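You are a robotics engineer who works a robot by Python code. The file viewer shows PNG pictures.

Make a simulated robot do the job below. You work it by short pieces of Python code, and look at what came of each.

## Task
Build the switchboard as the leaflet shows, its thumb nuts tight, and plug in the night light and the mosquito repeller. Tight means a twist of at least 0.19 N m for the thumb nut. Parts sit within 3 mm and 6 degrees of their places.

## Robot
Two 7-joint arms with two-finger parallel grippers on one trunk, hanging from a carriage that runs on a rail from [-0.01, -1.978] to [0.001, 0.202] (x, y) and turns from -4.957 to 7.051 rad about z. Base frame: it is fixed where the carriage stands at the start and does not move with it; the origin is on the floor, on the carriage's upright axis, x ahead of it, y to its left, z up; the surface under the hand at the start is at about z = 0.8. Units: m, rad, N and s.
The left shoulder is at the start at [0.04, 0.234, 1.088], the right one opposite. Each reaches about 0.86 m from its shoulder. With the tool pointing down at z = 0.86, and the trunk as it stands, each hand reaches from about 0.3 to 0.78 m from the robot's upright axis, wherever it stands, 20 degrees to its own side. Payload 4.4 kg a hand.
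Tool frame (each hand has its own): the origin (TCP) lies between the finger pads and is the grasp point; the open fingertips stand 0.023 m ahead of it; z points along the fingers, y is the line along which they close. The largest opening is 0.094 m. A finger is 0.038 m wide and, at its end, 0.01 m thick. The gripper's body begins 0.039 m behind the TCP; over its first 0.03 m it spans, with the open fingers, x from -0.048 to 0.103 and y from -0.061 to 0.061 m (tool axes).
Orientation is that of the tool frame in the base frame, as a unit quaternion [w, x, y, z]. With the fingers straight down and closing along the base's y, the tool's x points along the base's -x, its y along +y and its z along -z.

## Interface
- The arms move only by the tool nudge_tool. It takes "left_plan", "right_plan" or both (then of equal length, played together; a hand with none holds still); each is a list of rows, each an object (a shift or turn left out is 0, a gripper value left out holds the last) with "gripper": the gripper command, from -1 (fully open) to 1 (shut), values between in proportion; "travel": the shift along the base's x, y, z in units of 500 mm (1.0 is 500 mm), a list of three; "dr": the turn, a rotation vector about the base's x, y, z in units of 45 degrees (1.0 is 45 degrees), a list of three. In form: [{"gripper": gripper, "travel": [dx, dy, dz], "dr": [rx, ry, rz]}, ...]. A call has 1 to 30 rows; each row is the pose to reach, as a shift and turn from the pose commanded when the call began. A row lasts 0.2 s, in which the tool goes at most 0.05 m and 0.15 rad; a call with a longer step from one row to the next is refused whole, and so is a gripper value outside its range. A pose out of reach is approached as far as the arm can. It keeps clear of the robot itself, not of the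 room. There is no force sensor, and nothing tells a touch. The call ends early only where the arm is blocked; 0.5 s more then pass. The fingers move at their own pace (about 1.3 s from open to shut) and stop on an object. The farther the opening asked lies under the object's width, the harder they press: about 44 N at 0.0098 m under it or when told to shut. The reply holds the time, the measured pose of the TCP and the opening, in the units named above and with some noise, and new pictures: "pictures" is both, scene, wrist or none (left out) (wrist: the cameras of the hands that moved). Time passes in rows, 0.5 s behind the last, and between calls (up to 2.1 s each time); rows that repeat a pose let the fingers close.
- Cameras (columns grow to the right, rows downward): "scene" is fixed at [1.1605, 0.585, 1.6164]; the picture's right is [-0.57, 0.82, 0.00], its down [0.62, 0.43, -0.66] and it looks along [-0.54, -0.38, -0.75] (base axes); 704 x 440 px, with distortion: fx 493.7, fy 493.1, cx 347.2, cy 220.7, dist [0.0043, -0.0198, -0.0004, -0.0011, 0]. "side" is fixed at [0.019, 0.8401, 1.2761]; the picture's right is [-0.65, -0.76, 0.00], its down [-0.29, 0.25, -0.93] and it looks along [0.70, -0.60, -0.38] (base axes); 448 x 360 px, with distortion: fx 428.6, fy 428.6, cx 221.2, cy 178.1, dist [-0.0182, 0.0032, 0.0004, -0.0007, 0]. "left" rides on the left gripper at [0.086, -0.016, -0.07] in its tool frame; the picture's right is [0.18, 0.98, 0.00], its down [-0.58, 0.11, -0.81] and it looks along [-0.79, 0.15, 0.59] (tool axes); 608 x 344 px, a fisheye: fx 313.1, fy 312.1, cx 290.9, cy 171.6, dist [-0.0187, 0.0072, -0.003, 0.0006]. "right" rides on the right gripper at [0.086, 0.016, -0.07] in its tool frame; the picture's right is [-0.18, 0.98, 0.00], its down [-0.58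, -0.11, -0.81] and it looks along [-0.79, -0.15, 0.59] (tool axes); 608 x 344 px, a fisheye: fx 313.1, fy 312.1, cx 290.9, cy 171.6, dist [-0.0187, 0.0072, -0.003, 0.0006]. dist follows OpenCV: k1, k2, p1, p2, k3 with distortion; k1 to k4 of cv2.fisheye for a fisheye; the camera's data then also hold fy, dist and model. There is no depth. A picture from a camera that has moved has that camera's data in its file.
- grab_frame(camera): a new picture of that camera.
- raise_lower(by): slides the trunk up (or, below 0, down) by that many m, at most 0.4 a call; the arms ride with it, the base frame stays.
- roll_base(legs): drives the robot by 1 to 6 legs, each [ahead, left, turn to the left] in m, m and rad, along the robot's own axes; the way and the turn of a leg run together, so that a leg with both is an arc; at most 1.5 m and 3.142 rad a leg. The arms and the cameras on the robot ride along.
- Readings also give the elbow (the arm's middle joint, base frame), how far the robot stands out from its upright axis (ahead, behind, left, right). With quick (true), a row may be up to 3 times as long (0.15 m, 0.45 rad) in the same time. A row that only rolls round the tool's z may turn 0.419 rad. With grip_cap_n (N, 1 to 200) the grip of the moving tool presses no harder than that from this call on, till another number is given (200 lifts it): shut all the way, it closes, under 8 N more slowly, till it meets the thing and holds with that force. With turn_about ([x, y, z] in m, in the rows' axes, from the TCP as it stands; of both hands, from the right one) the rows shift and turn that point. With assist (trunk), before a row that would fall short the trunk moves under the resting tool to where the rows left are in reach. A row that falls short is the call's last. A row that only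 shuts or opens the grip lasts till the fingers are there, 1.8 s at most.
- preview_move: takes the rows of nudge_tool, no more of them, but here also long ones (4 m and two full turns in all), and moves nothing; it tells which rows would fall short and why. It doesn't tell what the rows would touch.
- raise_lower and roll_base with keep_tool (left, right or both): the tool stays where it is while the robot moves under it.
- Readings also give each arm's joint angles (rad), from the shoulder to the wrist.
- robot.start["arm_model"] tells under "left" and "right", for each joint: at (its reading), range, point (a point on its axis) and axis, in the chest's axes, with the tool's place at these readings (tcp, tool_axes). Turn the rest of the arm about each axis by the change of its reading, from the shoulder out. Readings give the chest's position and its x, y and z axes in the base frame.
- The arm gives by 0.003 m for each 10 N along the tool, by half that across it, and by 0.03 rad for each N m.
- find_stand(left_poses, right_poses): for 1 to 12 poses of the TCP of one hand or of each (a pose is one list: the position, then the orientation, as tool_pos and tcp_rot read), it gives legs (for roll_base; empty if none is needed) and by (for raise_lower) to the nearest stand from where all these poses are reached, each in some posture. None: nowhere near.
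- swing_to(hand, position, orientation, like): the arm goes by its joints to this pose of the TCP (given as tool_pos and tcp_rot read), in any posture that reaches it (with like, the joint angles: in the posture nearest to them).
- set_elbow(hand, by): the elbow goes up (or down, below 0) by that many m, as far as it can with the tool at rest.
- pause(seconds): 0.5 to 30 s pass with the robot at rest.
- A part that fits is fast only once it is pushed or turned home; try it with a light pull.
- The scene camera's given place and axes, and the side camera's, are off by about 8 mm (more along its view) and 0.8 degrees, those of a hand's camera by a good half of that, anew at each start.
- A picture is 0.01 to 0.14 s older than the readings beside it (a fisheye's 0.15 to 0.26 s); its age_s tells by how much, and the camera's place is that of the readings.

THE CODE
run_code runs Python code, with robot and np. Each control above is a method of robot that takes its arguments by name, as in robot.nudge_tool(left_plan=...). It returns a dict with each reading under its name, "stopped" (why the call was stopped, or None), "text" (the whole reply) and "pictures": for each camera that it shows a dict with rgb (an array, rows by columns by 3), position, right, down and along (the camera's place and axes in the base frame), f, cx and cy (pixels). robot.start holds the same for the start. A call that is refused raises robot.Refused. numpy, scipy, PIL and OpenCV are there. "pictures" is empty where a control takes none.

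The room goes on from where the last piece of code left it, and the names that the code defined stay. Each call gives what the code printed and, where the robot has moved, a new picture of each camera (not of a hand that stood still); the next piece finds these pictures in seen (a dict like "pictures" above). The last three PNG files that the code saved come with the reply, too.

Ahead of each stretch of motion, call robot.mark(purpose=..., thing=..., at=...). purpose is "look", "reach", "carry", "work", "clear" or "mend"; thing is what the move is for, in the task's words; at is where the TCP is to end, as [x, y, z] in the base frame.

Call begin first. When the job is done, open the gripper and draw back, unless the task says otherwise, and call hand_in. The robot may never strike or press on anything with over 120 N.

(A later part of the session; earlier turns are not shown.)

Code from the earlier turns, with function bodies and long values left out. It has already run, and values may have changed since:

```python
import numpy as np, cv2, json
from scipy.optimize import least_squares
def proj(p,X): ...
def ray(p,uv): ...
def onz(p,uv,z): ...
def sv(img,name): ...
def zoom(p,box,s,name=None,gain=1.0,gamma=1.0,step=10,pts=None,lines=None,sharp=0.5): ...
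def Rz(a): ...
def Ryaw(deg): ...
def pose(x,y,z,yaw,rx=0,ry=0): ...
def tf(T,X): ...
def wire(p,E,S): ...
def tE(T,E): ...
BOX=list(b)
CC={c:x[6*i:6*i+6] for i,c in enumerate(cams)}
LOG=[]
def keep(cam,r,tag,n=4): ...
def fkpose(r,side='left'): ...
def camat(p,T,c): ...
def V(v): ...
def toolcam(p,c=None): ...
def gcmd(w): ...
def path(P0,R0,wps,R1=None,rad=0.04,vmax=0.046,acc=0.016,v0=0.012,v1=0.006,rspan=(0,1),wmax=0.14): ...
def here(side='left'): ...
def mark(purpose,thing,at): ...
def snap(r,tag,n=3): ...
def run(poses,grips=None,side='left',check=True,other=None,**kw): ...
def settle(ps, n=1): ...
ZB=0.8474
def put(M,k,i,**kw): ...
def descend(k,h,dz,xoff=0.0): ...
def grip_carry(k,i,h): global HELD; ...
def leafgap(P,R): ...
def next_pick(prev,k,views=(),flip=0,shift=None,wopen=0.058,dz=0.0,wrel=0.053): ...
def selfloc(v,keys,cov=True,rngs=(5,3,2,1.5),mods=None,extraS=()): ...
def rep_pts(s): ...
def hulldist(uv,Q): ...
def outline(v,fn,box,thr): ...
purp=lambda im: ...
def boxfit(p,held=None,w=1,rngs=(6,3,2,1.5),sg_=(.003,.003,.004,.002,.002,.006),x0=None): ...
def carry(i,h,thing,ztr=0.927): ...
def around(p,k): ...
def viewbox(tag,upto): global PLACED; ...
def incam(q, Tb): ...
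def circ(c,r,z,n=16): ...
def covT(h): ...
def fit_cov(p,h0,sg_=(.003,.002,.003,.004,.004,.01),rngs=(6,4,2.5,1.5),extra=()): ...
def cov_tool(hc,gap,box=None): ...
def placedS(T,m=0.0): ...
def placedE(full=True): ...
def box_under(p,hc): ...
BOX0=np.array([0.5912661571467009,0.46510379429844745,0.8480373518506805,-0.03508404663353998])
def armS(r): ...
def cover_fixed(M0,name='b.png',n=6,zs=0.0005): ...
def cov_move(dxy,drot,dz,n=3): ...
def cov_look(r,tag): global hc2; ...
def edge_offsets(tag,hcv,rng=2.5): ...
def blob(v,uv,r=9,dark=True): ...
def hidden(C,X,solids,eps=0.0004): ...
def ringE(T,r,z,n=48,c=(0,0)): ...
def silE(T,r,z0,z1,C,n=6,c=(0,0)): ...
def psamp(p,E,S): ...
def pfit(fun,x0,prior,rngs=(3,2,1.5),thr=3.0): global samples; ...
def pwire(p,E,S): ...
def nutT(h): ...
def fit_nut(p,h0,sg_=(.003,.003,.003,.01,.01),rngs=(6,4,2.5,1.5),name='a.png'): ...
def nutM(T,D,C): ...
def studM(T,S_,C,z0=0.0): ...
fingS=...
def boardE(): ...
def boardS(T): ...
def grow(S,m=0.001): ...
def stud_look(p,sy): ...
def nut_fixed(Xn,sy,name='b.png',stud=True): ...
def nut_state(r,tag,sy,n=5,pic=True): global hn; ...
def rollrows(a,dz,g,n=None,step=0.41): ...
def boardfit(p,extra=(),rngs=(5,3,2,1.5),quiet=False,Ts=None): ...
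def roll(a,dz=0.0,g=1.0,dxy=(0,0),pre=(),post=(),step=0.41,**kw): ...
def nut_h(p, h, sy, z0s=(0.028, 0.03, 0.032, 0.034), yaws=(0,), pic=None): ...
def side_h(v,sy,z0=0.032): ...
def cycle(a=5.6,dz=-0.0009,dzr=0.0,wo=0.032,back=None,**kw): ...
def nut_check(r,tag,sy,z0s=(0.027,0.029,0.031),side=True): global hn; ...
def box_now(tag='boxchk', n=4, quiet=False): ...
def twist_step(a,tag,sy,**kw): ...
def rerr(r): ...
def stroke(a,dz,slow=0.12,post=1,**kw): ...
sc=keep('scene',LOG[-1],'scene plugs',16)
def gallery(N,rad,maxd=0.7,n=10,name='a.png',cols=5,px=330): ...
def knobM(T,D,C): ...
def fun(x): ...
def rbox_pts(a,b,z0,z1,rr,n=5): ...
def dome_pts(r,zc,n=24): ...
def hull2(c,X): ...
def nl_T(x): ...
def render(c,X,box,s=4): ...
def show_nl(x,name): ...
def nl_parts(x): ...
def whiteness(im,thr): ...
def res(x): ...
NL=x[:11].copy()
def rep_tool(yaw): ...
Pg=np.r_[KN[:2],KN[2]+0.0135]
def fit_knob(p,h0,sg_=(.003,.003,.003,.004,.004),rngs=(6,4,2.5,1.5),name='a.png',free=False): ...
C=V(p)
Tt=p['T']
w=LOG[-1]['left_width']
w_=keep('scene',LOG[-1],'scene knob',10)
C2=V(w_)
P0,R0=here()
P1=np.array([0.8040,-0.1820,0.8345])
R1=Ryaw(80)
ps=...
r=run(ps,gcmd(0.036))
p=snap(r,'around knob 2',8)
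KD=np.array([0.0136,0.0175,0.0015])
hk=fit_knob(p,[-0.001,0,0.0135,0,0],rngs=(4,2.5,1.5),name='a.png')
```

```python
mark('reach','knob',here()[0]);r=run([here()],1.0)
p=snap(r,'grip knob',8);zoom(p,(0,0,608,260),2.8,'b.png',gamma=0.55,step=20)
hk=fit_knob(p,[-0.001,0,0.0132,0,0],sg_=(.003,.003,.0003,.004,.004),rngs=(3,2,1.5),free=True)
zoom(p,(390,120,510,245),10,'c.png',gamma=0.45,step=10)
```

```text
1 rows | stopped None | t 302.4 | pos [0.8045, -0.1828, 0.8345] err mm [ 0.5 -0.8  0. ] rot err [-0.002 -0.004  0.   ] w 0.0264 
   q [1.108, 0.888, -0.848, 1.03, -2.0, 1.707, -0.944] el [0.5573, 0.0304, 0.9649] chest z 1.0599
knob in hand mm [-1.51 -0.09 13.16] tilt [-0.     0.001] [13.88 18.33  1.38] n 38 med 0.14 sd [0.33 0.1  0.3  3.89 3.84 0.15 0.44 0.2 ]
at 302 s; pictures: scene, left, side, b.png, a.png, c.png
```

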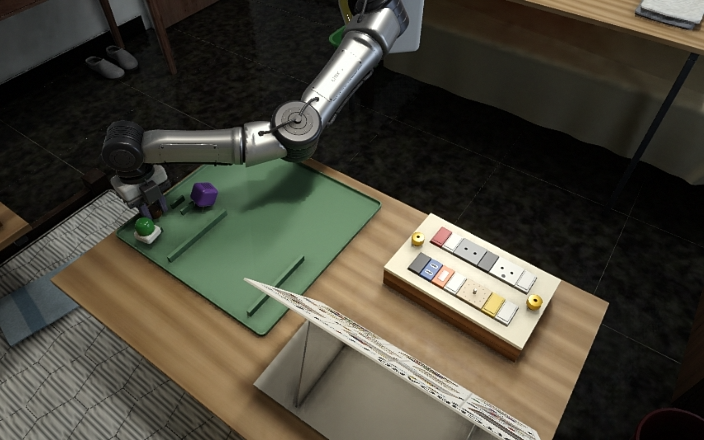

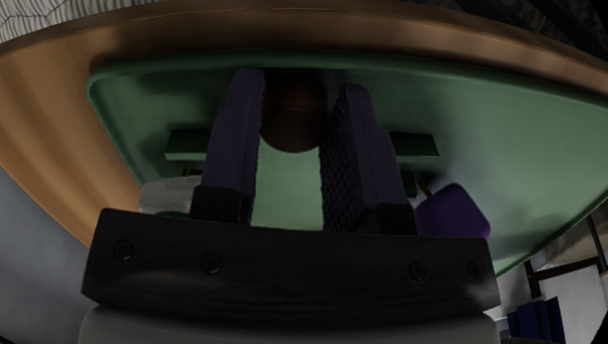

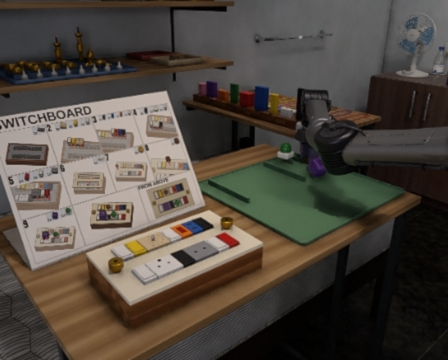

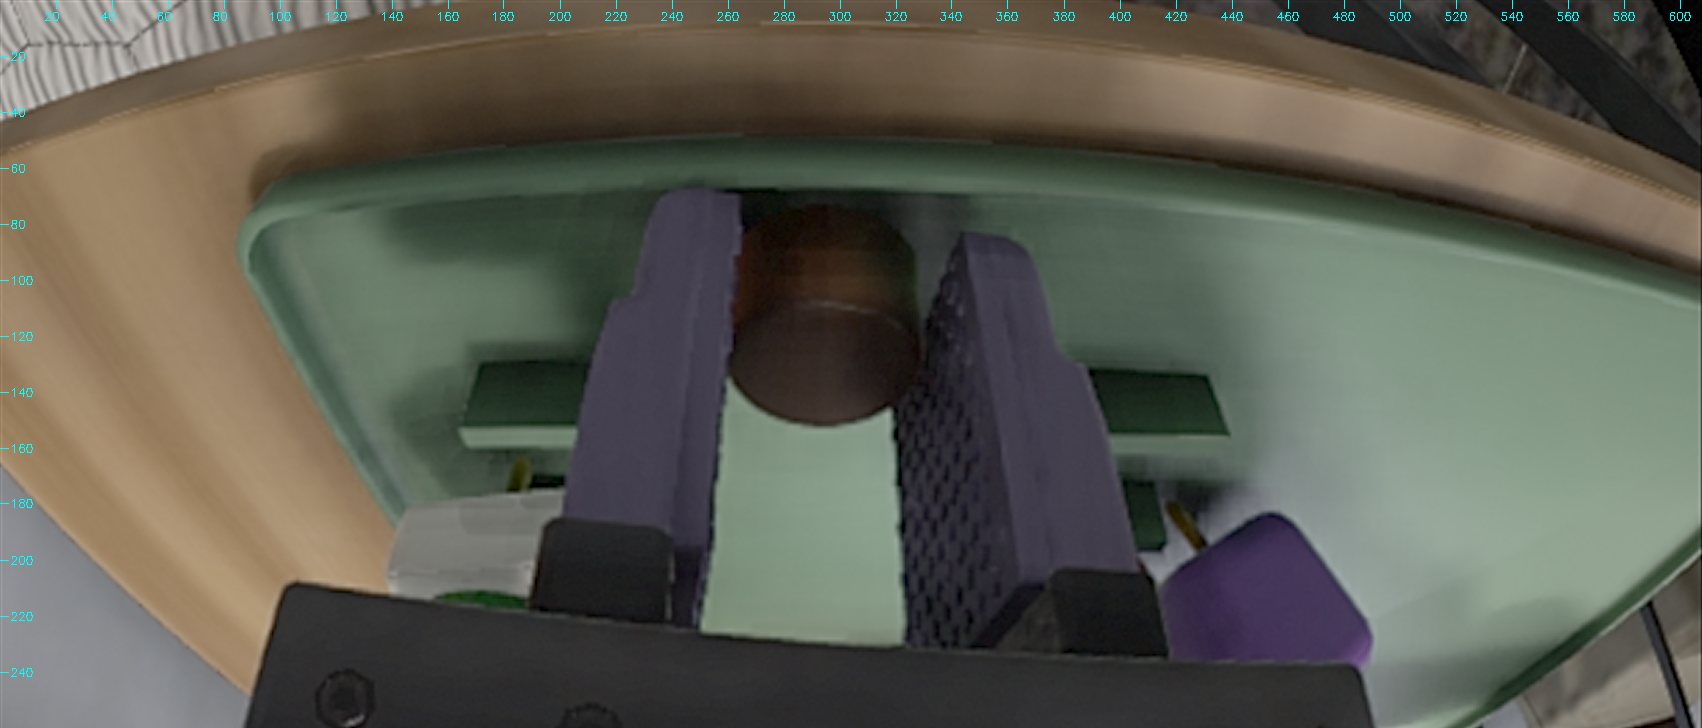

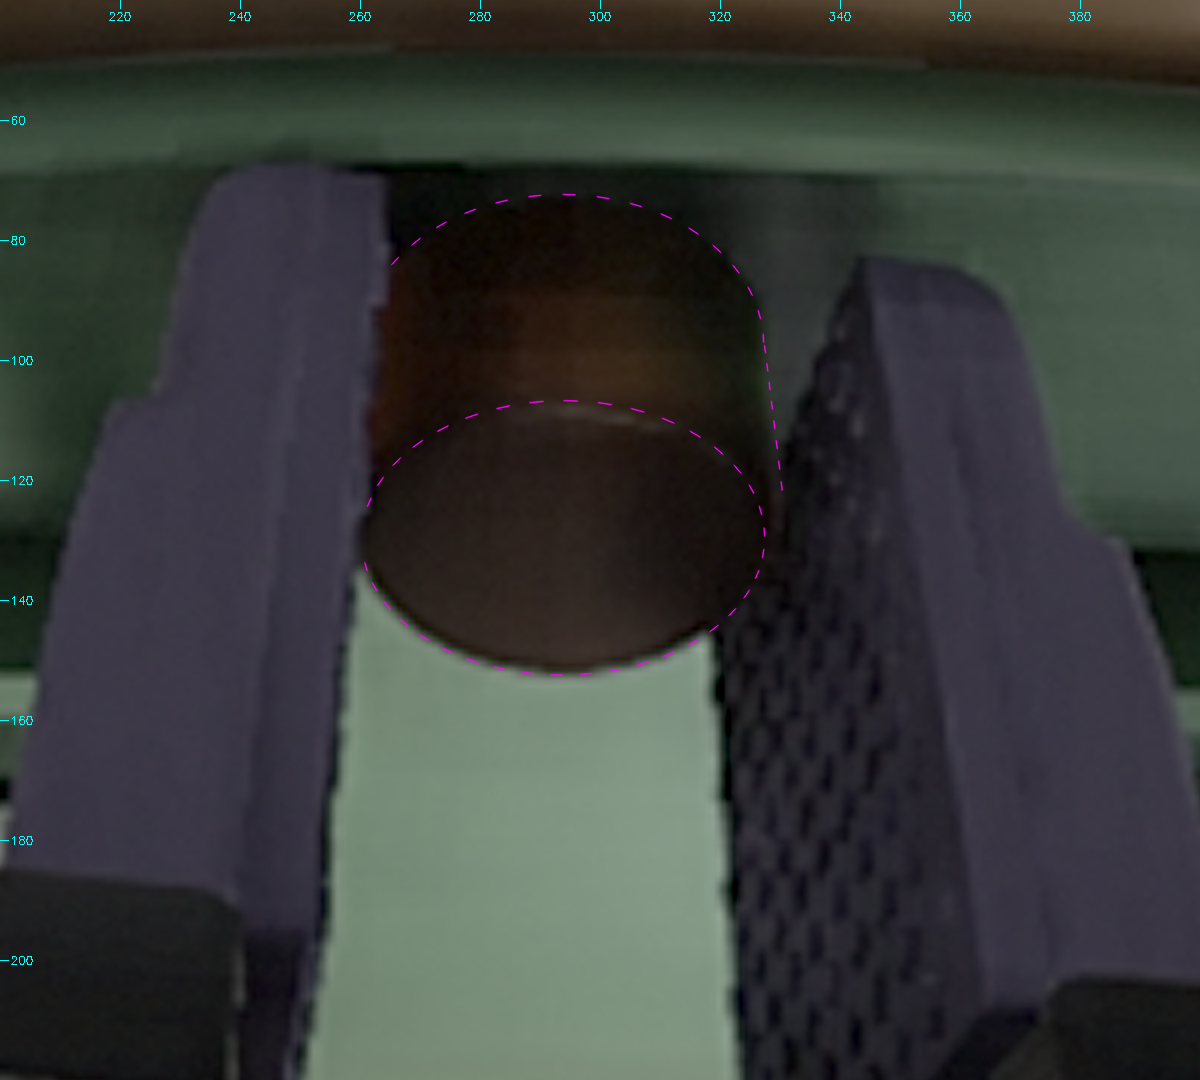

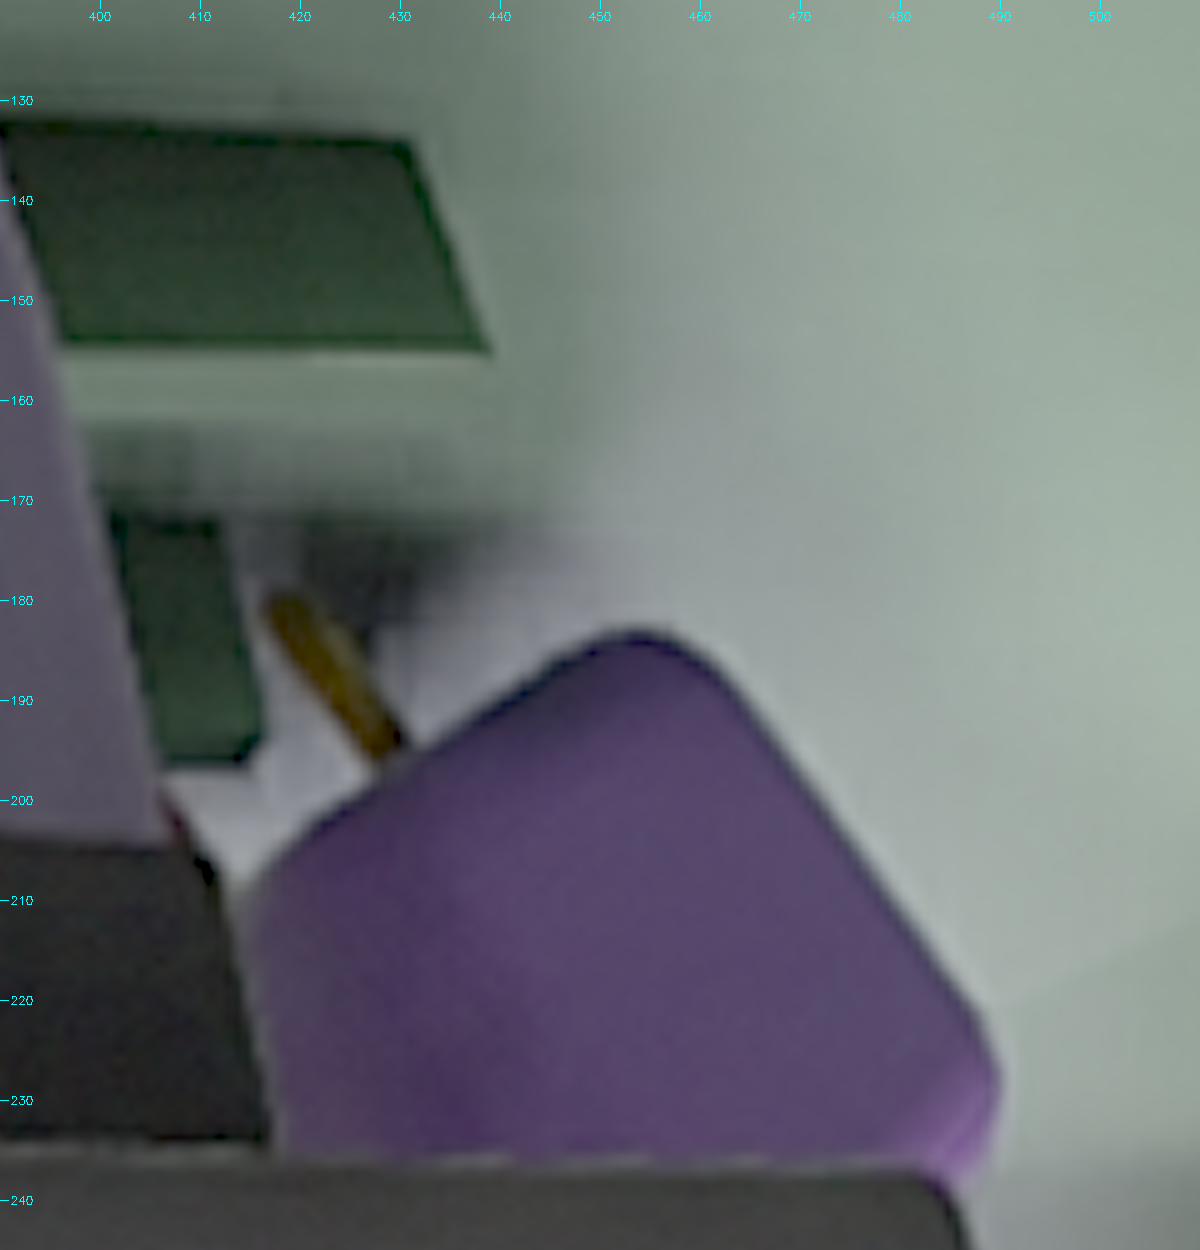

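```python
KD=np.array([0.0138,0.0180,0.0014]);hk=np.array([-0.0013,-0.0001,0.0131,0,0])
TBc=pose(BOX[0]-0.0002,BOX[1],ZB,BOX[3]);SP=tf(TBc,np.array([0.040,0.025,0.0252]));Rg=Ryaw(88)
Ph=SP+[0,0,0.031+0.024]-Rg@np.r_[hk[:2],0];P0,R0=here()
ps=settle(path(P0,R0,[[P0[0],P0[1],0.925],[Ph[0],Ph[1],0.935],Ph],Rg,rad=[(0.045,0.08),(0.05,0.007)],rspan=(0.15,0.9)))
print(len(ps),min(leafgap(*p).min() for p in ps));print(np.array([p[0] for p in ps]).round(3)[:6])
mark('carry','knob',Ph);r=run(ps,1.0)
p=snap(r,'hover spindle',8);hk2=fit_knob(p,hk,sg_=(.001,.001,.0004,.004,.004),rngs=(2,1.5),free=True,name='b.png')
tc=toolcam(p);Sk=knobM(nutT(hk),KD,tc['position'])[1];Tb,L=boardfit(p,grow(Sk))
zoom(p,(0,0,608,260),2.6,'a.png',gamma=0.7,step=20,lines=wire(*L))
```

```text
21 -0.0391
[[ 0.804 -0.182  0.853]
 [ 0.804 -0.182  0.887]
 [ 0.797 -0.155  0.918]
 [ 0.786 -0.113  0.926]
 [ 0.775 -0.07   0.927]
 [ 0.764 -0.027  0.927]]
21 rows | stopped None | t 306.9 | pos [0.6316, 0.4865, 0.9279] err mm [-0.4 -1.1  0.3] rot err [-0.    -0.003 -0.005] w 0.0264 
   q [1.033, 2.091, -1.541, 0.962, -1.094, 1.37, -1.99] el [0.3429, 0.3416, 1.138] chest z 1.0581
knob in hand mm [-1.4  -0.14 13.07] tilt [-0.002  0.002] [14.08 17.55  1.61] n 47 med 0.11 sd [0.39 0.11 0.36 3.84 3.76 0.11 0.2  0.16]
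board d mm [-2.25 -0.47  0.21] rad [-0.0058 -0.0042 -0.0035] inl 341 n 433 med 0.14 sd [0.05 0.05 0.06 0.63 0.55 0.41]
at 307 s; pictures: scene, left, side, b.png, a.png
```

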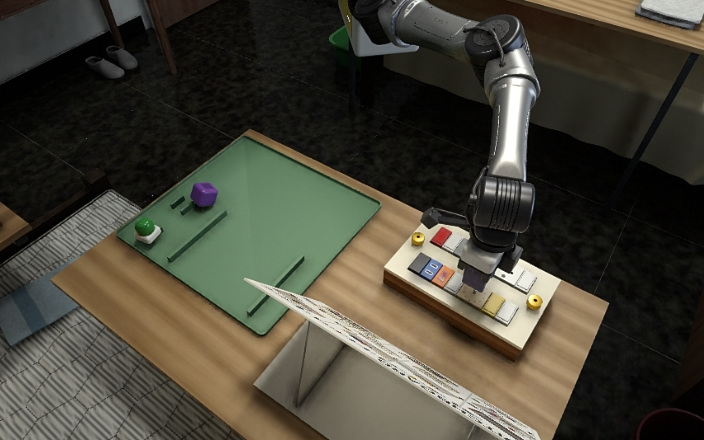

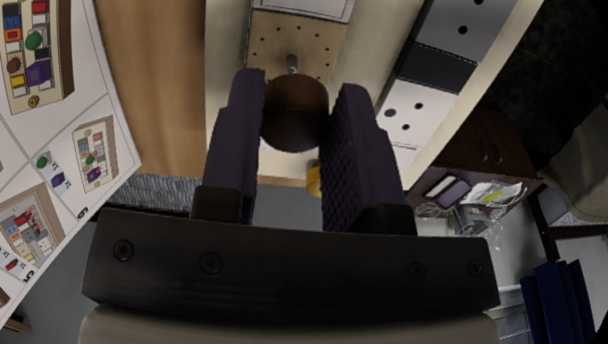

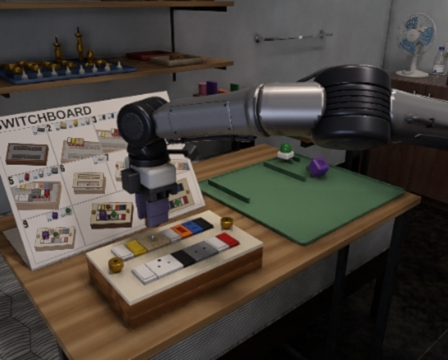

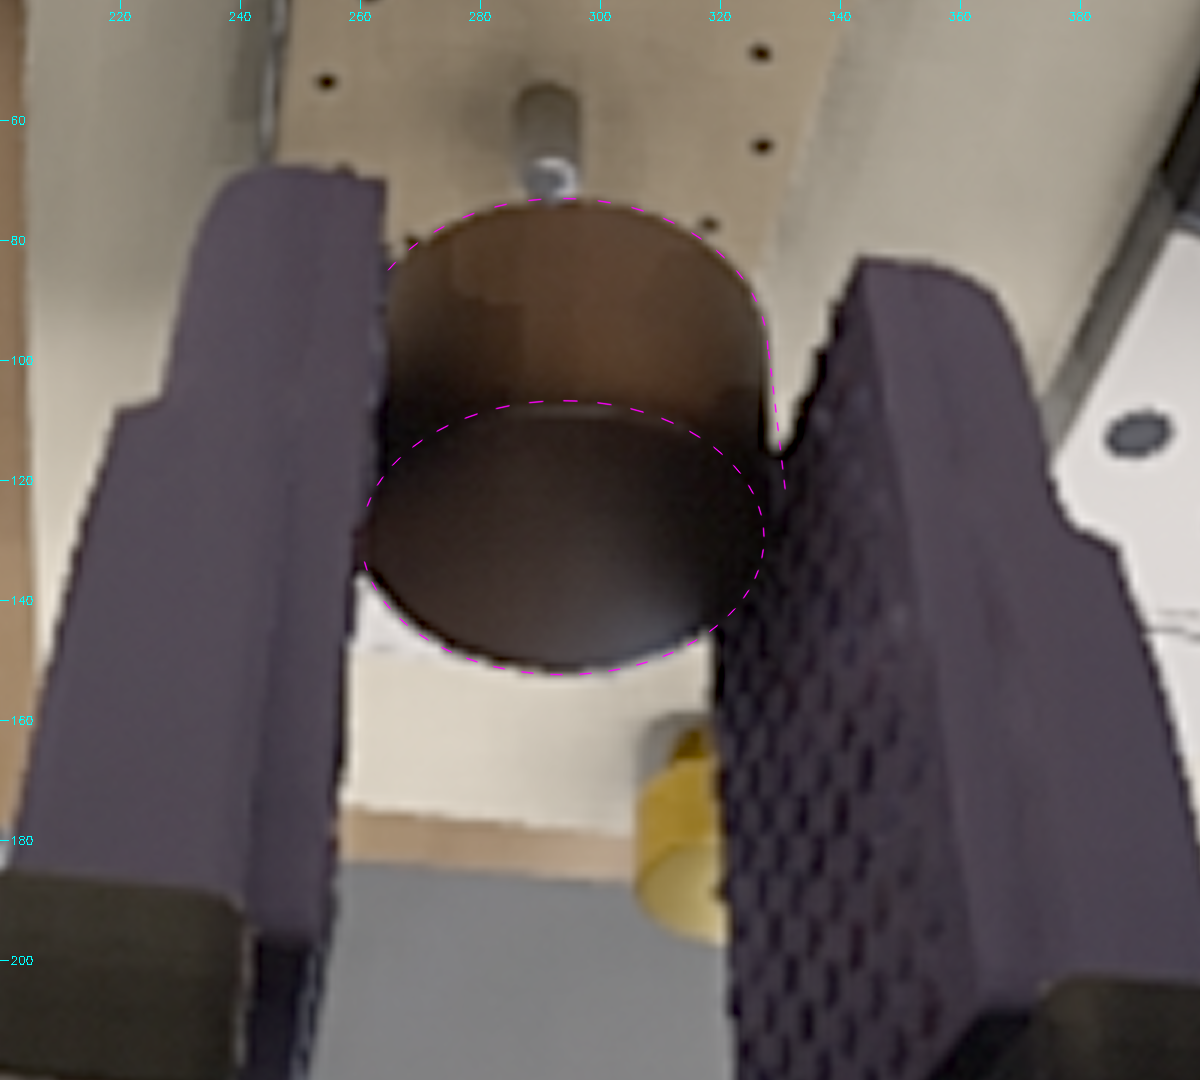

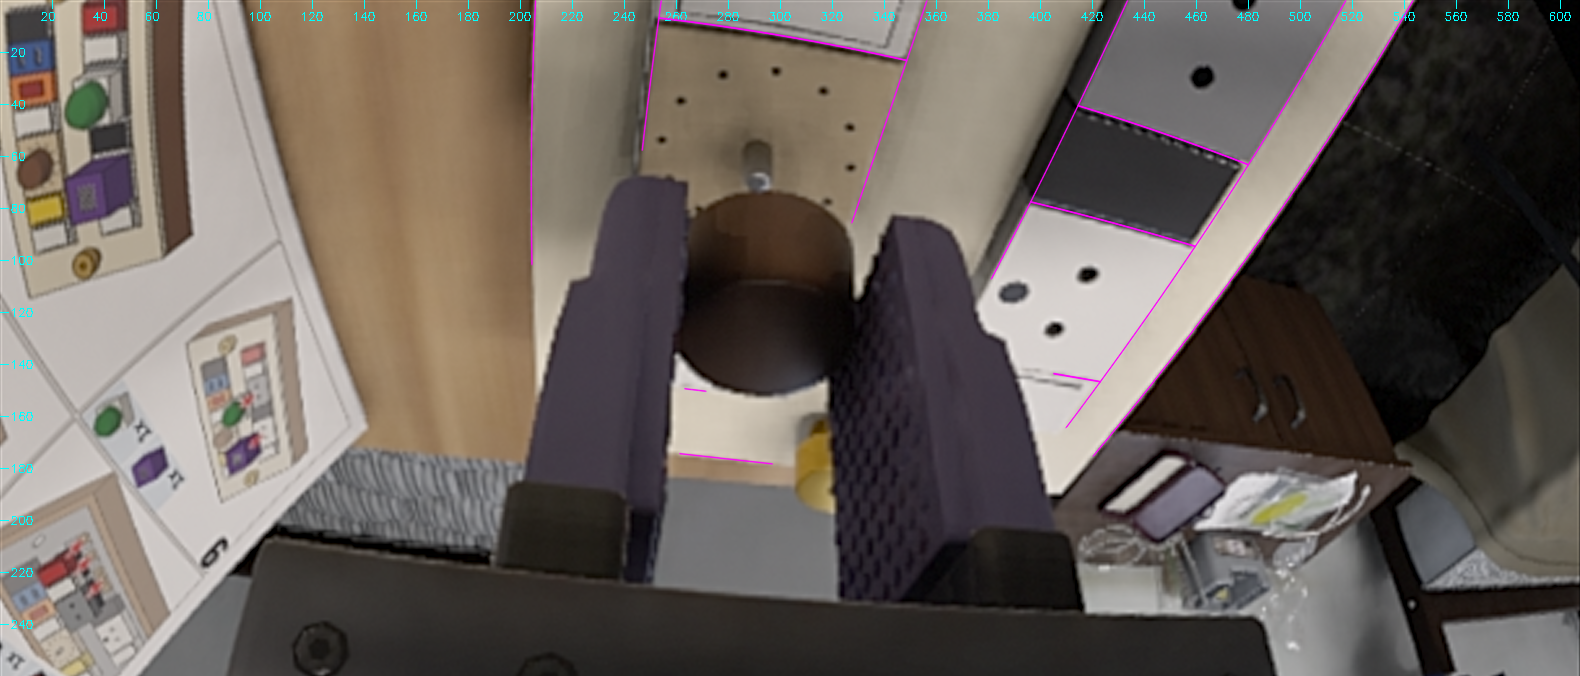

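```python
cb=camat(p,np.linalg.inv(Tb),CC['left'])
dots=[(278,28.5),(298.3,27),(316.5,35),(326.7,48.7),(327,64.3),(318.3,77.3),(261.7,38.5),(254.4,53.5)]
Pd=np.array([onz(cb,blob(p,u,3),0.0132)[0] for u in dots]);cf=least_squares(lambda x:np.hypot(*(Pd[:,:2]-x[:2]).T)-x[2],[0.04,0.025,0.018]);print('dots centre',cf.x*1000,(cf.fun*1000).round(2))
ray_=ray(cb,(291.4,69.8))[0];t_=(cf.x[1]-cb['position'][1])/ray_[1];tip=cb['position']+ray_*t_;print('tip',tip*1000)
spt=tf(Tb,np.r_[cf.x[:2],tip[2]]);print('spindle tip in tool',spt*1000,'down',-Tb[:3,2])
def knobM(T,D,C):
    rb,rt,h,ch=D;o=tf(np.linalg.inv(T),C)[:2];d=np.linalg.norm(o);a0=np.arctan2(o[1],o[0]);E=[]
    for s in(1,-1):
        for f in np.linspace(0.08,0.85,9):
            r__=rb+(rt-rb)*f;z=-h*(1-f);a=a0+s*(np.arccos(r__/d)+0.05);e=np.array([np.cos(a),np.sin(a),0]);E.append([e*r__+[0,0,z-0.0005]+e*(rb-rt)/h*0.0005,e*r__+[0,0,z+0.0005]-e*(rb-rt)/h*0.0005])
    return np.concatenate([ringE(T,rt-ch,0,40),ringE(T,rb,-h,40),tE(T,E)]),[(T,rt-0.0001,-h,-ch),(T,rt-ch,-h,0),(T,rb-0.0001,-h,-h+0.003)]
def fun(x): 
    E,S=knobM(nutT(np.r_[x[:3],0,0]),x[3:],tc['position']);return [(tc,E,S+fingS(np.eye(4),p['w'],0.0003))]
x0=np.r_[hk[:3],0.014,0.013,0.0175,0.0006]
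x,I=pfit(fun,x0,lambda x:np.r_[(x-x0)/0.002,(x[2]+x[5]-0.0305)/0.0002],rngs=(2,1.5,1.2),thr=1.5);print('knob',(x*1000).round(2),I['n'],I['med']);hk=np.r_[x[:3],0,0];KD=x[3:].copy()
zoom(p,(235,10,350,160),8,'a.png',gamma=0.6,lines=pwire(*fun(x)[0]))
Tt0=pose(*BOX0)@pose(-0.0008,0,0,0.0015)@np.linalg.inv(Tb);ims=[]
for cam in('scene','side'):
    v=keep(cam,LOG[-1],'knob '+cam,12);C=V(v);Tk=Tt0@nutT(hk);E,S=knobM(Tk,KD,C['position']);Sf=fingS(Tt0,0.0264,0.0005)
    Es,Ss=studM(Tt0@Tb,np.r_[cf.x[:2],tip[2],0.0028,0.0008],C['position'],0.0132);u=proj(C,tf(Tk,np.array([0,0,-0.028])))[0]
    ims.append(zoom(v,(int(u[0])-20,int(u[1])-20,int(u[0])+20,int(u[1])+20),20,gamma=0.6,step=10,lines=pwire(C,E,S+Sf)+pwire(C,Es,Ss+S+Sf)))
sv(np.hstack(ims),'b.png')
```

```text
dots centre [40.086  26.0429 18.605 ] [-0.01  0.03  0.03 -0.02 -0.02  0.01 -0.04  0.03]
tip [39.9198 26.0429 23.2099]
spindle tip in tool [-4.8382 -0.5169 57.0937] down [-0.0042  0.0058  1.    ]
knob [-1.62 -0.14 13.25 14.37 12.98 17.25  0.54] 47 0.0931454055552948
at 307 s; pictures: a.png, b.png
```

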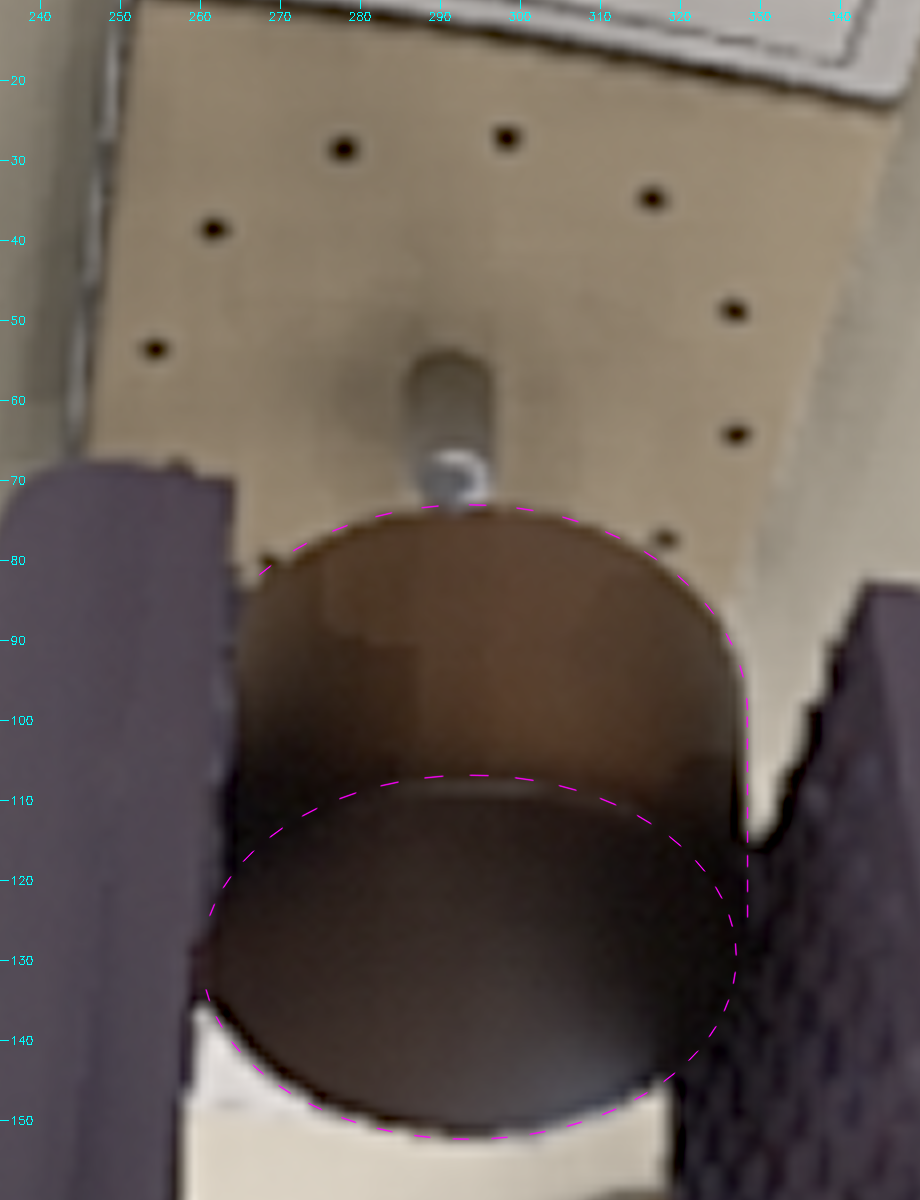

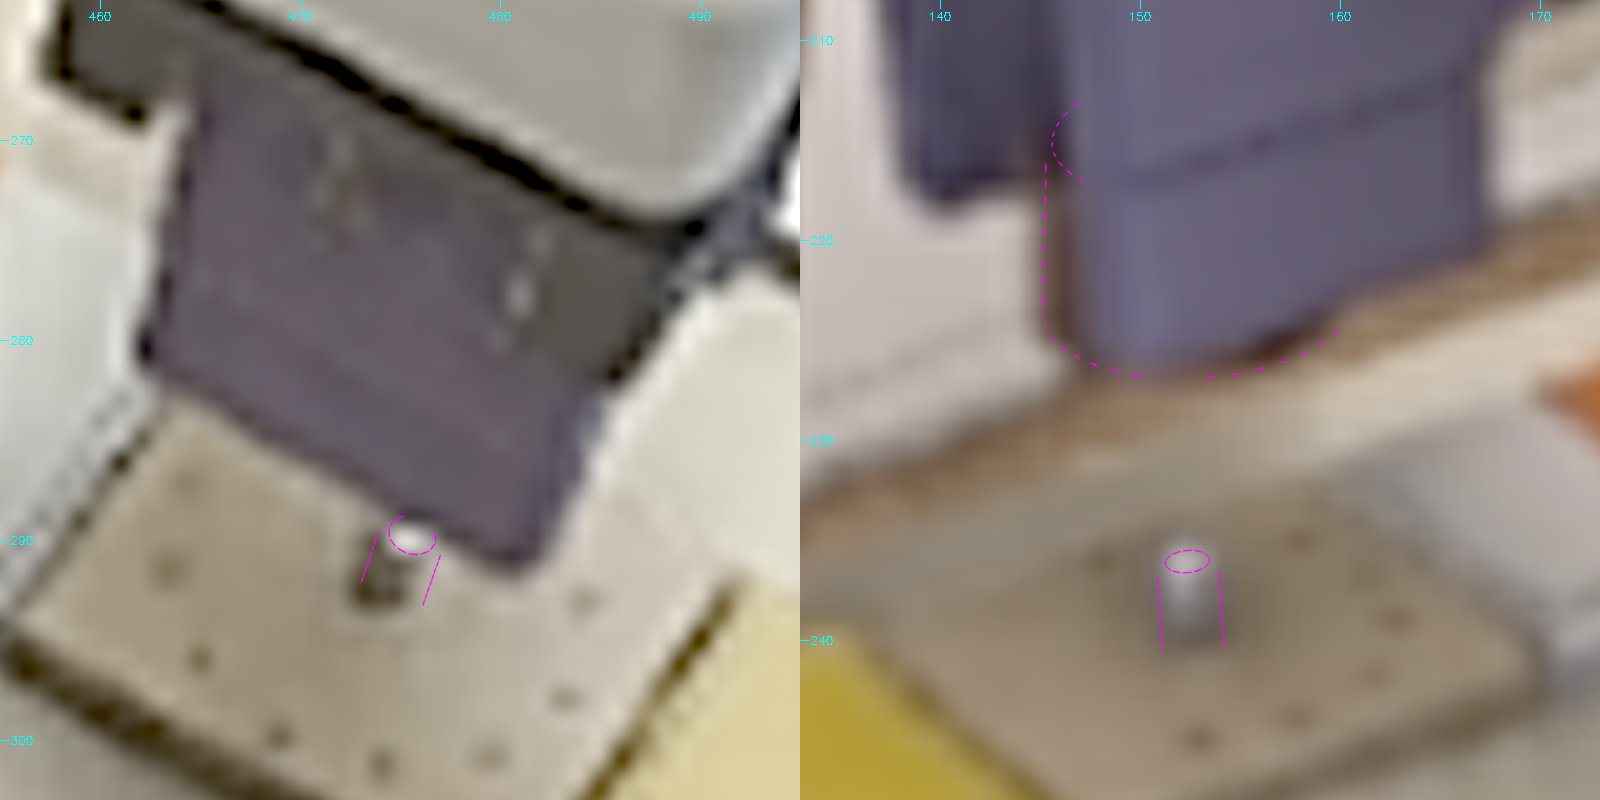

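```python
P0,R0=here();P1=P0+R0@np.array([-0.0027,-0.0005,0]);P1[2]=P0[2]-0.0222
ps=[(np.r_[P1[:2],P0[2]-d],R0) for d in (0.008,0.017,0.0215,0.0222,0.0222)]
mark('carry','knob',P1);r=run(ps,1.0);print(fkpose(r)[0])
def knob_look(r,tag):
    global hk
    p=snap(r,tag,8);tc=toolcam(p)
    def fun(x): 
        E,S=knobM(nutT(x),KD,tc['position']);return [(tc,E,S+fingS(np.eye(4),p['w'],0.0003))]
    h0=hk.copy();h,I=pfit(fun,h0,lambda x:(x-h0)/np.array([.0004,.001,.002,.02,.02]),rngs=(4,2,1.5,1.2),thr=1.5);print('knob in hand',(h[:3]*1000).round(2),h[3:].round(3),I['n']);hk=h
    Sk=grow(fun(h)[0][2][:3],0.0015);Tb,L=boardfit(p,Sk);cb=camat(p,np.linalg.inv(Tb),CC['left'])
    ang=np.arctan2(*(Pd[:,:2]-cf.x[:2]).T[::-1]);Q=np.stack([cf.x[0]+cf.x[2]*np.cos(ang),cf.x[1]+cf.x[2]*np.sin(ang),0*ang+0.0132],1)
    ok=~hidden(tc['position'],tf(Tb,Q),Sk+fingS(np.eye(4),p['w'],0.002));d=[]
    for q_ in Q[ok]:
        u=proj(cb,q_)[0]
        for i in range(3): u=blob(p,u,4)
        d.append(onz(cb,u,0.0132)[0]-q_)
    d=np.array(d);c=cf.x[:2]+np.median(d,0)[:2];M=np.linalg.inv(Tb)@nutT(h);bot=tf(M,np.array([0,0,-KD[2]]))
    print('dots',len(d),'sd',(d.std(0)*1000).round(2),'spindle',(c*1000).round(2),'knob bottom in box',(bot*1000).round(2),'need (box x,y)',((c-bot[:2])*1000).round(2),'above module',round(bot[2]*1000-13.2,2))
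    zoom(p,(150,0,470,200),5,'a.png',gamma=0.6,step=20,lines=wire(*L)+pwire(*fun(h)[0]));return c-bot[:2],bot
need,bot=knob_look(r,'near spindle')
```

```text
5 rows | stopped None | t 308.1 | pos [0.6329, 0.4892, 0.9056] err mm [ 0.3 -1.1  0.2] rot err [-0.    -0.003 -0.005] w 0.0264 
   q [1.068, 2.07, -1.611, 0.951, -1.084, 1.328, -1.998] el [0.3452, 0.3422, 1.1282] chest z 1.0581
[0.6329 0.4898 0.9048]
knob in hand [-1.59 -0.22 13.21] [-0.003  0.006] 47
board d mm [-0.95 -1.24  1.1 ] rad [-0.0063 -0.0036 -0.0016] inl 363 n 494 med 0.16 sd [0.04 0.04 0.05 0.51 0.47 0.36]
dots 6 sd [0.05 0.06 0.  ] spindle [40.01 26.08] knob bottom in box [39.32 26.83 27.4 ] need (box x,y) [ 0.69 -0.74] above module 14.2
at 308 s; pictures: scene, left, side, a.png
```

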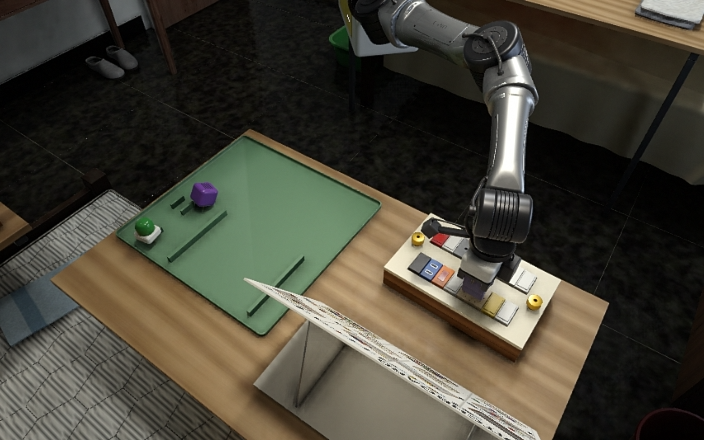

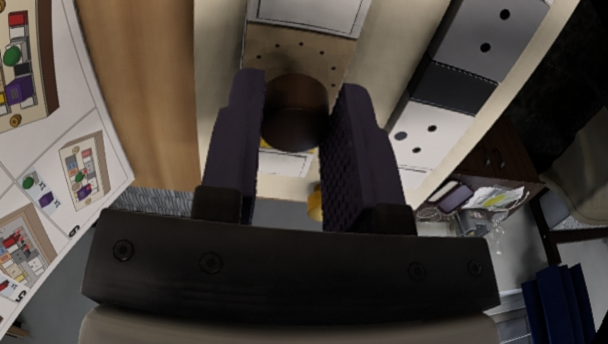

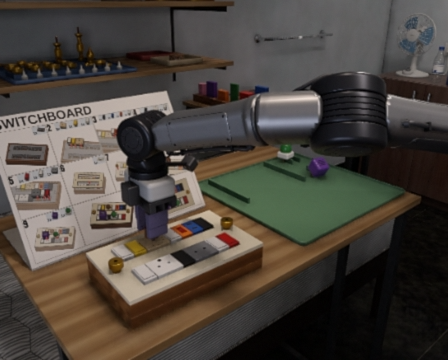

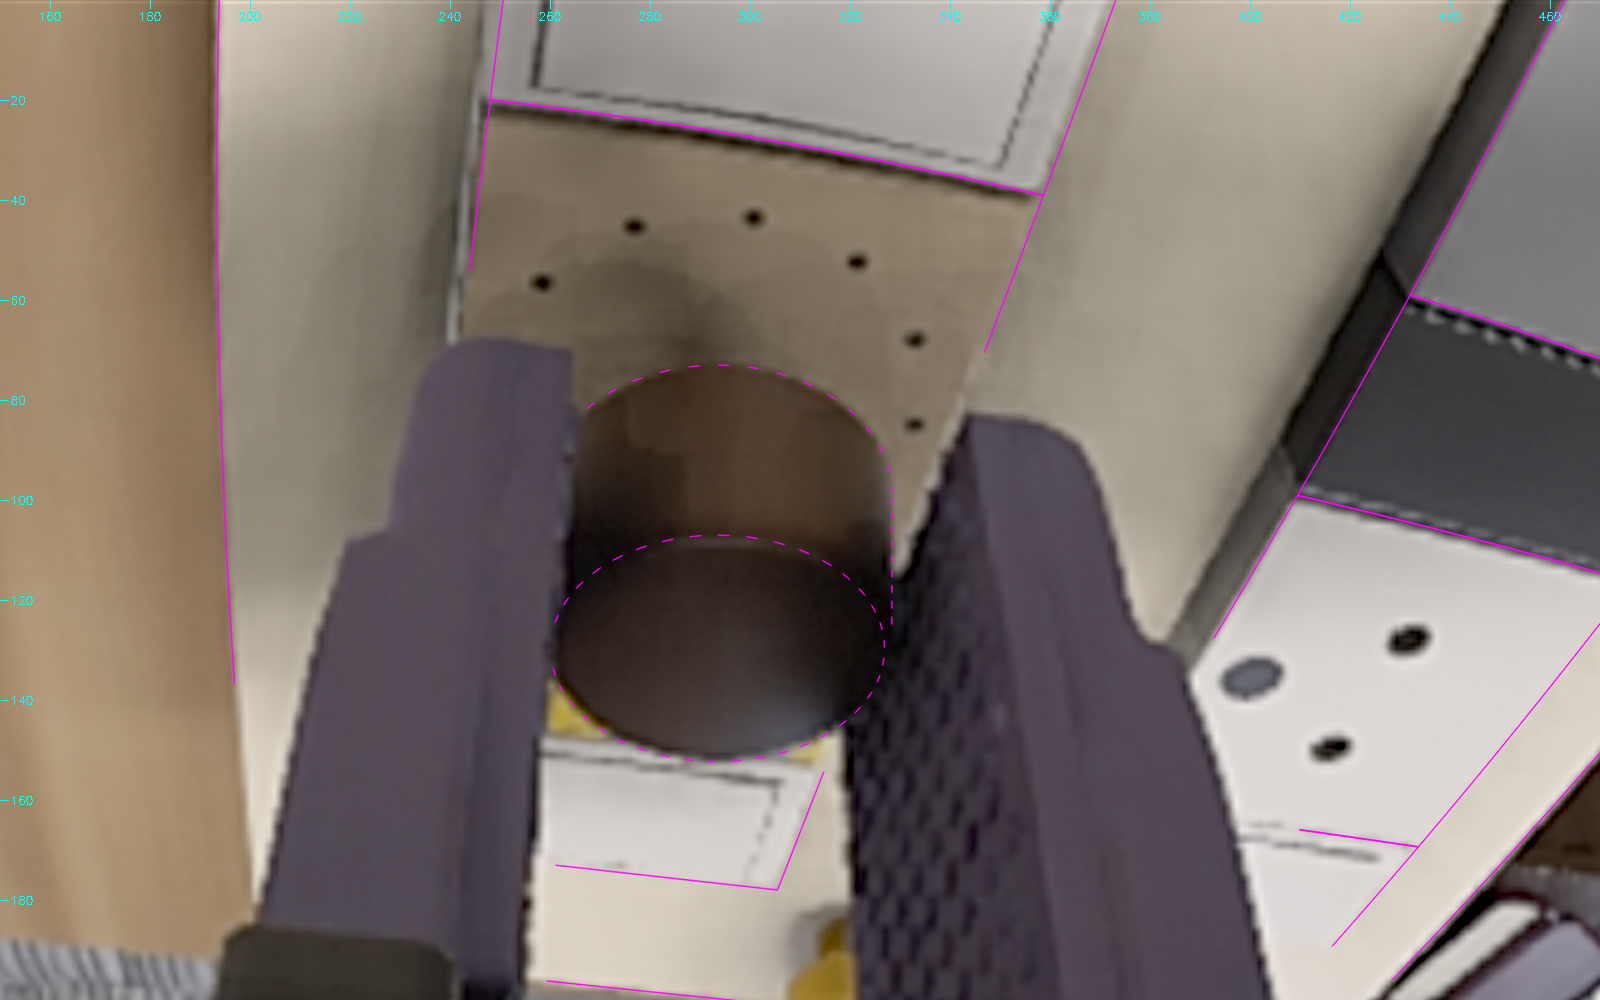

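```python
P0,R0=here();P1=P0+Rz(BOX[3])@np.array([0.0006,-0.0007,0]);z0k=fkpose(LOG[-1])[0][2]
ps=[(np.r_[P1[:2],P0[2]-d],R0) for d in (0.0015,0.004,0.007,0.010,0.0105)]
mark('work','knob',np.r_[P1[:2],P0[2]-0.0135]);r=run(ps,1.0);print(fkpose(r)[0],'sank',z0k-fkpose(r)[0][2])
need,bot=knob_look(r,'enter spindle')
```

```text
5 rows | stopped None | t 309.3 | pos [0.633, 0.4879, 0.8952] err mm [-0.2 -1.6  0.3] rot err [-0.004 -0.001 -0.005] w 0.0264 
   q [1.082, 2.059, -1.637, 0.948, -1.079, 1.314, -2.0] el [0.3509, 0.3413, 1.1252] chest z 1.0581
[0.6341 0.4879 0.8949] sank 0.009906082760318013
knob in hand [-1.5  -0.19 13.1 ] [0.002 0.006] 40
board d mm [-1.16 -1.61 -0.  ] rad [-0.0027 -0.0066  0.0001] inl 409 n 572 med 0.23 sd [0.03 0.03 0.05 0.46 0.41 0.34]
dots 4 sd [0.51 0.16 0.  ] spindle [39.03 26.3 ] knob bottom in box [39.51 25.73 16.51] need (box x,y) [-0.48  0.57] above module 3.31
at 309 s; pictures: scene, left, side, a.png
```

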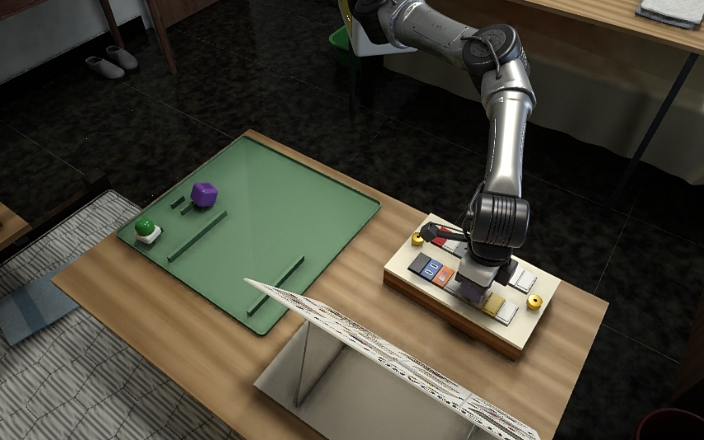

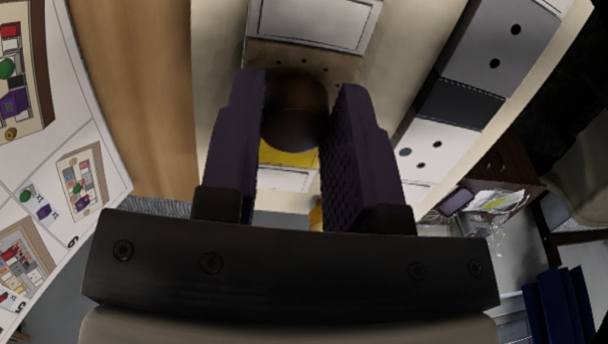

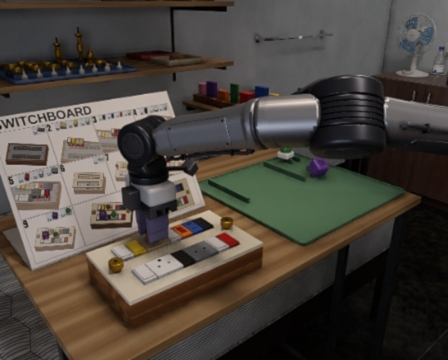

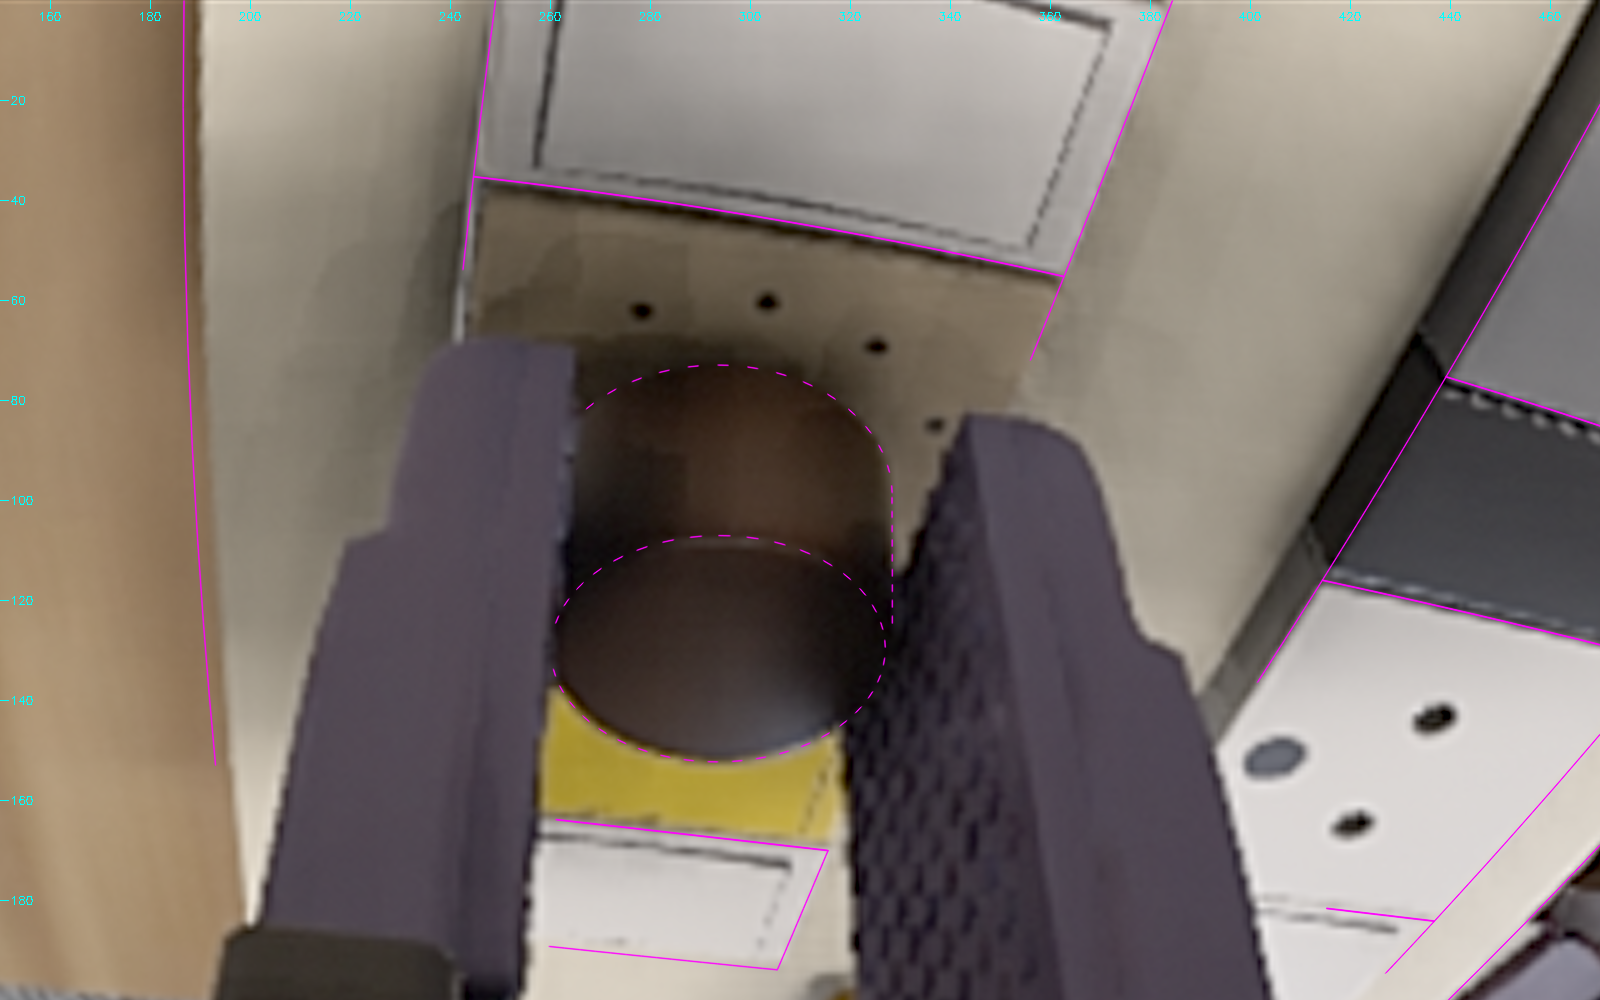

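```python
P0,R0=here();z1k=fkpose(LOG[-1])[0][2]
ps=[(P0-[0,0,d],R0) for d in (0.003,0.0065,0.0098,0.0098)]
mark('work','knob',P0-[0,0,0.0035]);r=run(ps,1.0);print(fkpose(r)[0],'sank',z1k-fkpose(r)[0][2])
need,bot=knob_look(r,'home spindle')
```

```text
4 rows | stopped None | t 310.2 | pos [0.633, 0.4878, 0.8936] err mm [-0.2 -1.7  8.5] rot err [-0.007 -0.001 -0.005] w 0.0264 
   q [1.086, 2.061, -1.646, 0.953, -1.073, 1.311, -1.998] el [0.3503, 0.343, 1.1234] chest z 1.0578
[0.6316 0.4871 0.8929] sank 0.0020499653781823612
knob in hand [-1.31 -0.23 12.94] [0.006 0.011] 45
board d mm [-1.37 -1.79 -0.36] rad [-0.0023 -0.0097  0.0007] inl 420 n 584 med 0.23 sd [0.03 0.02 0.05 0.43 0.39 0.33]
dots 4 sd [0.69 0.47 0.  ] spindle [38.98 26.73] knob bottom in box [39.41 25.15 14.27] need (box x,y) [-0.43  1.57] above module 1.07
at 310 s; pictures: scene, side, a.png
```

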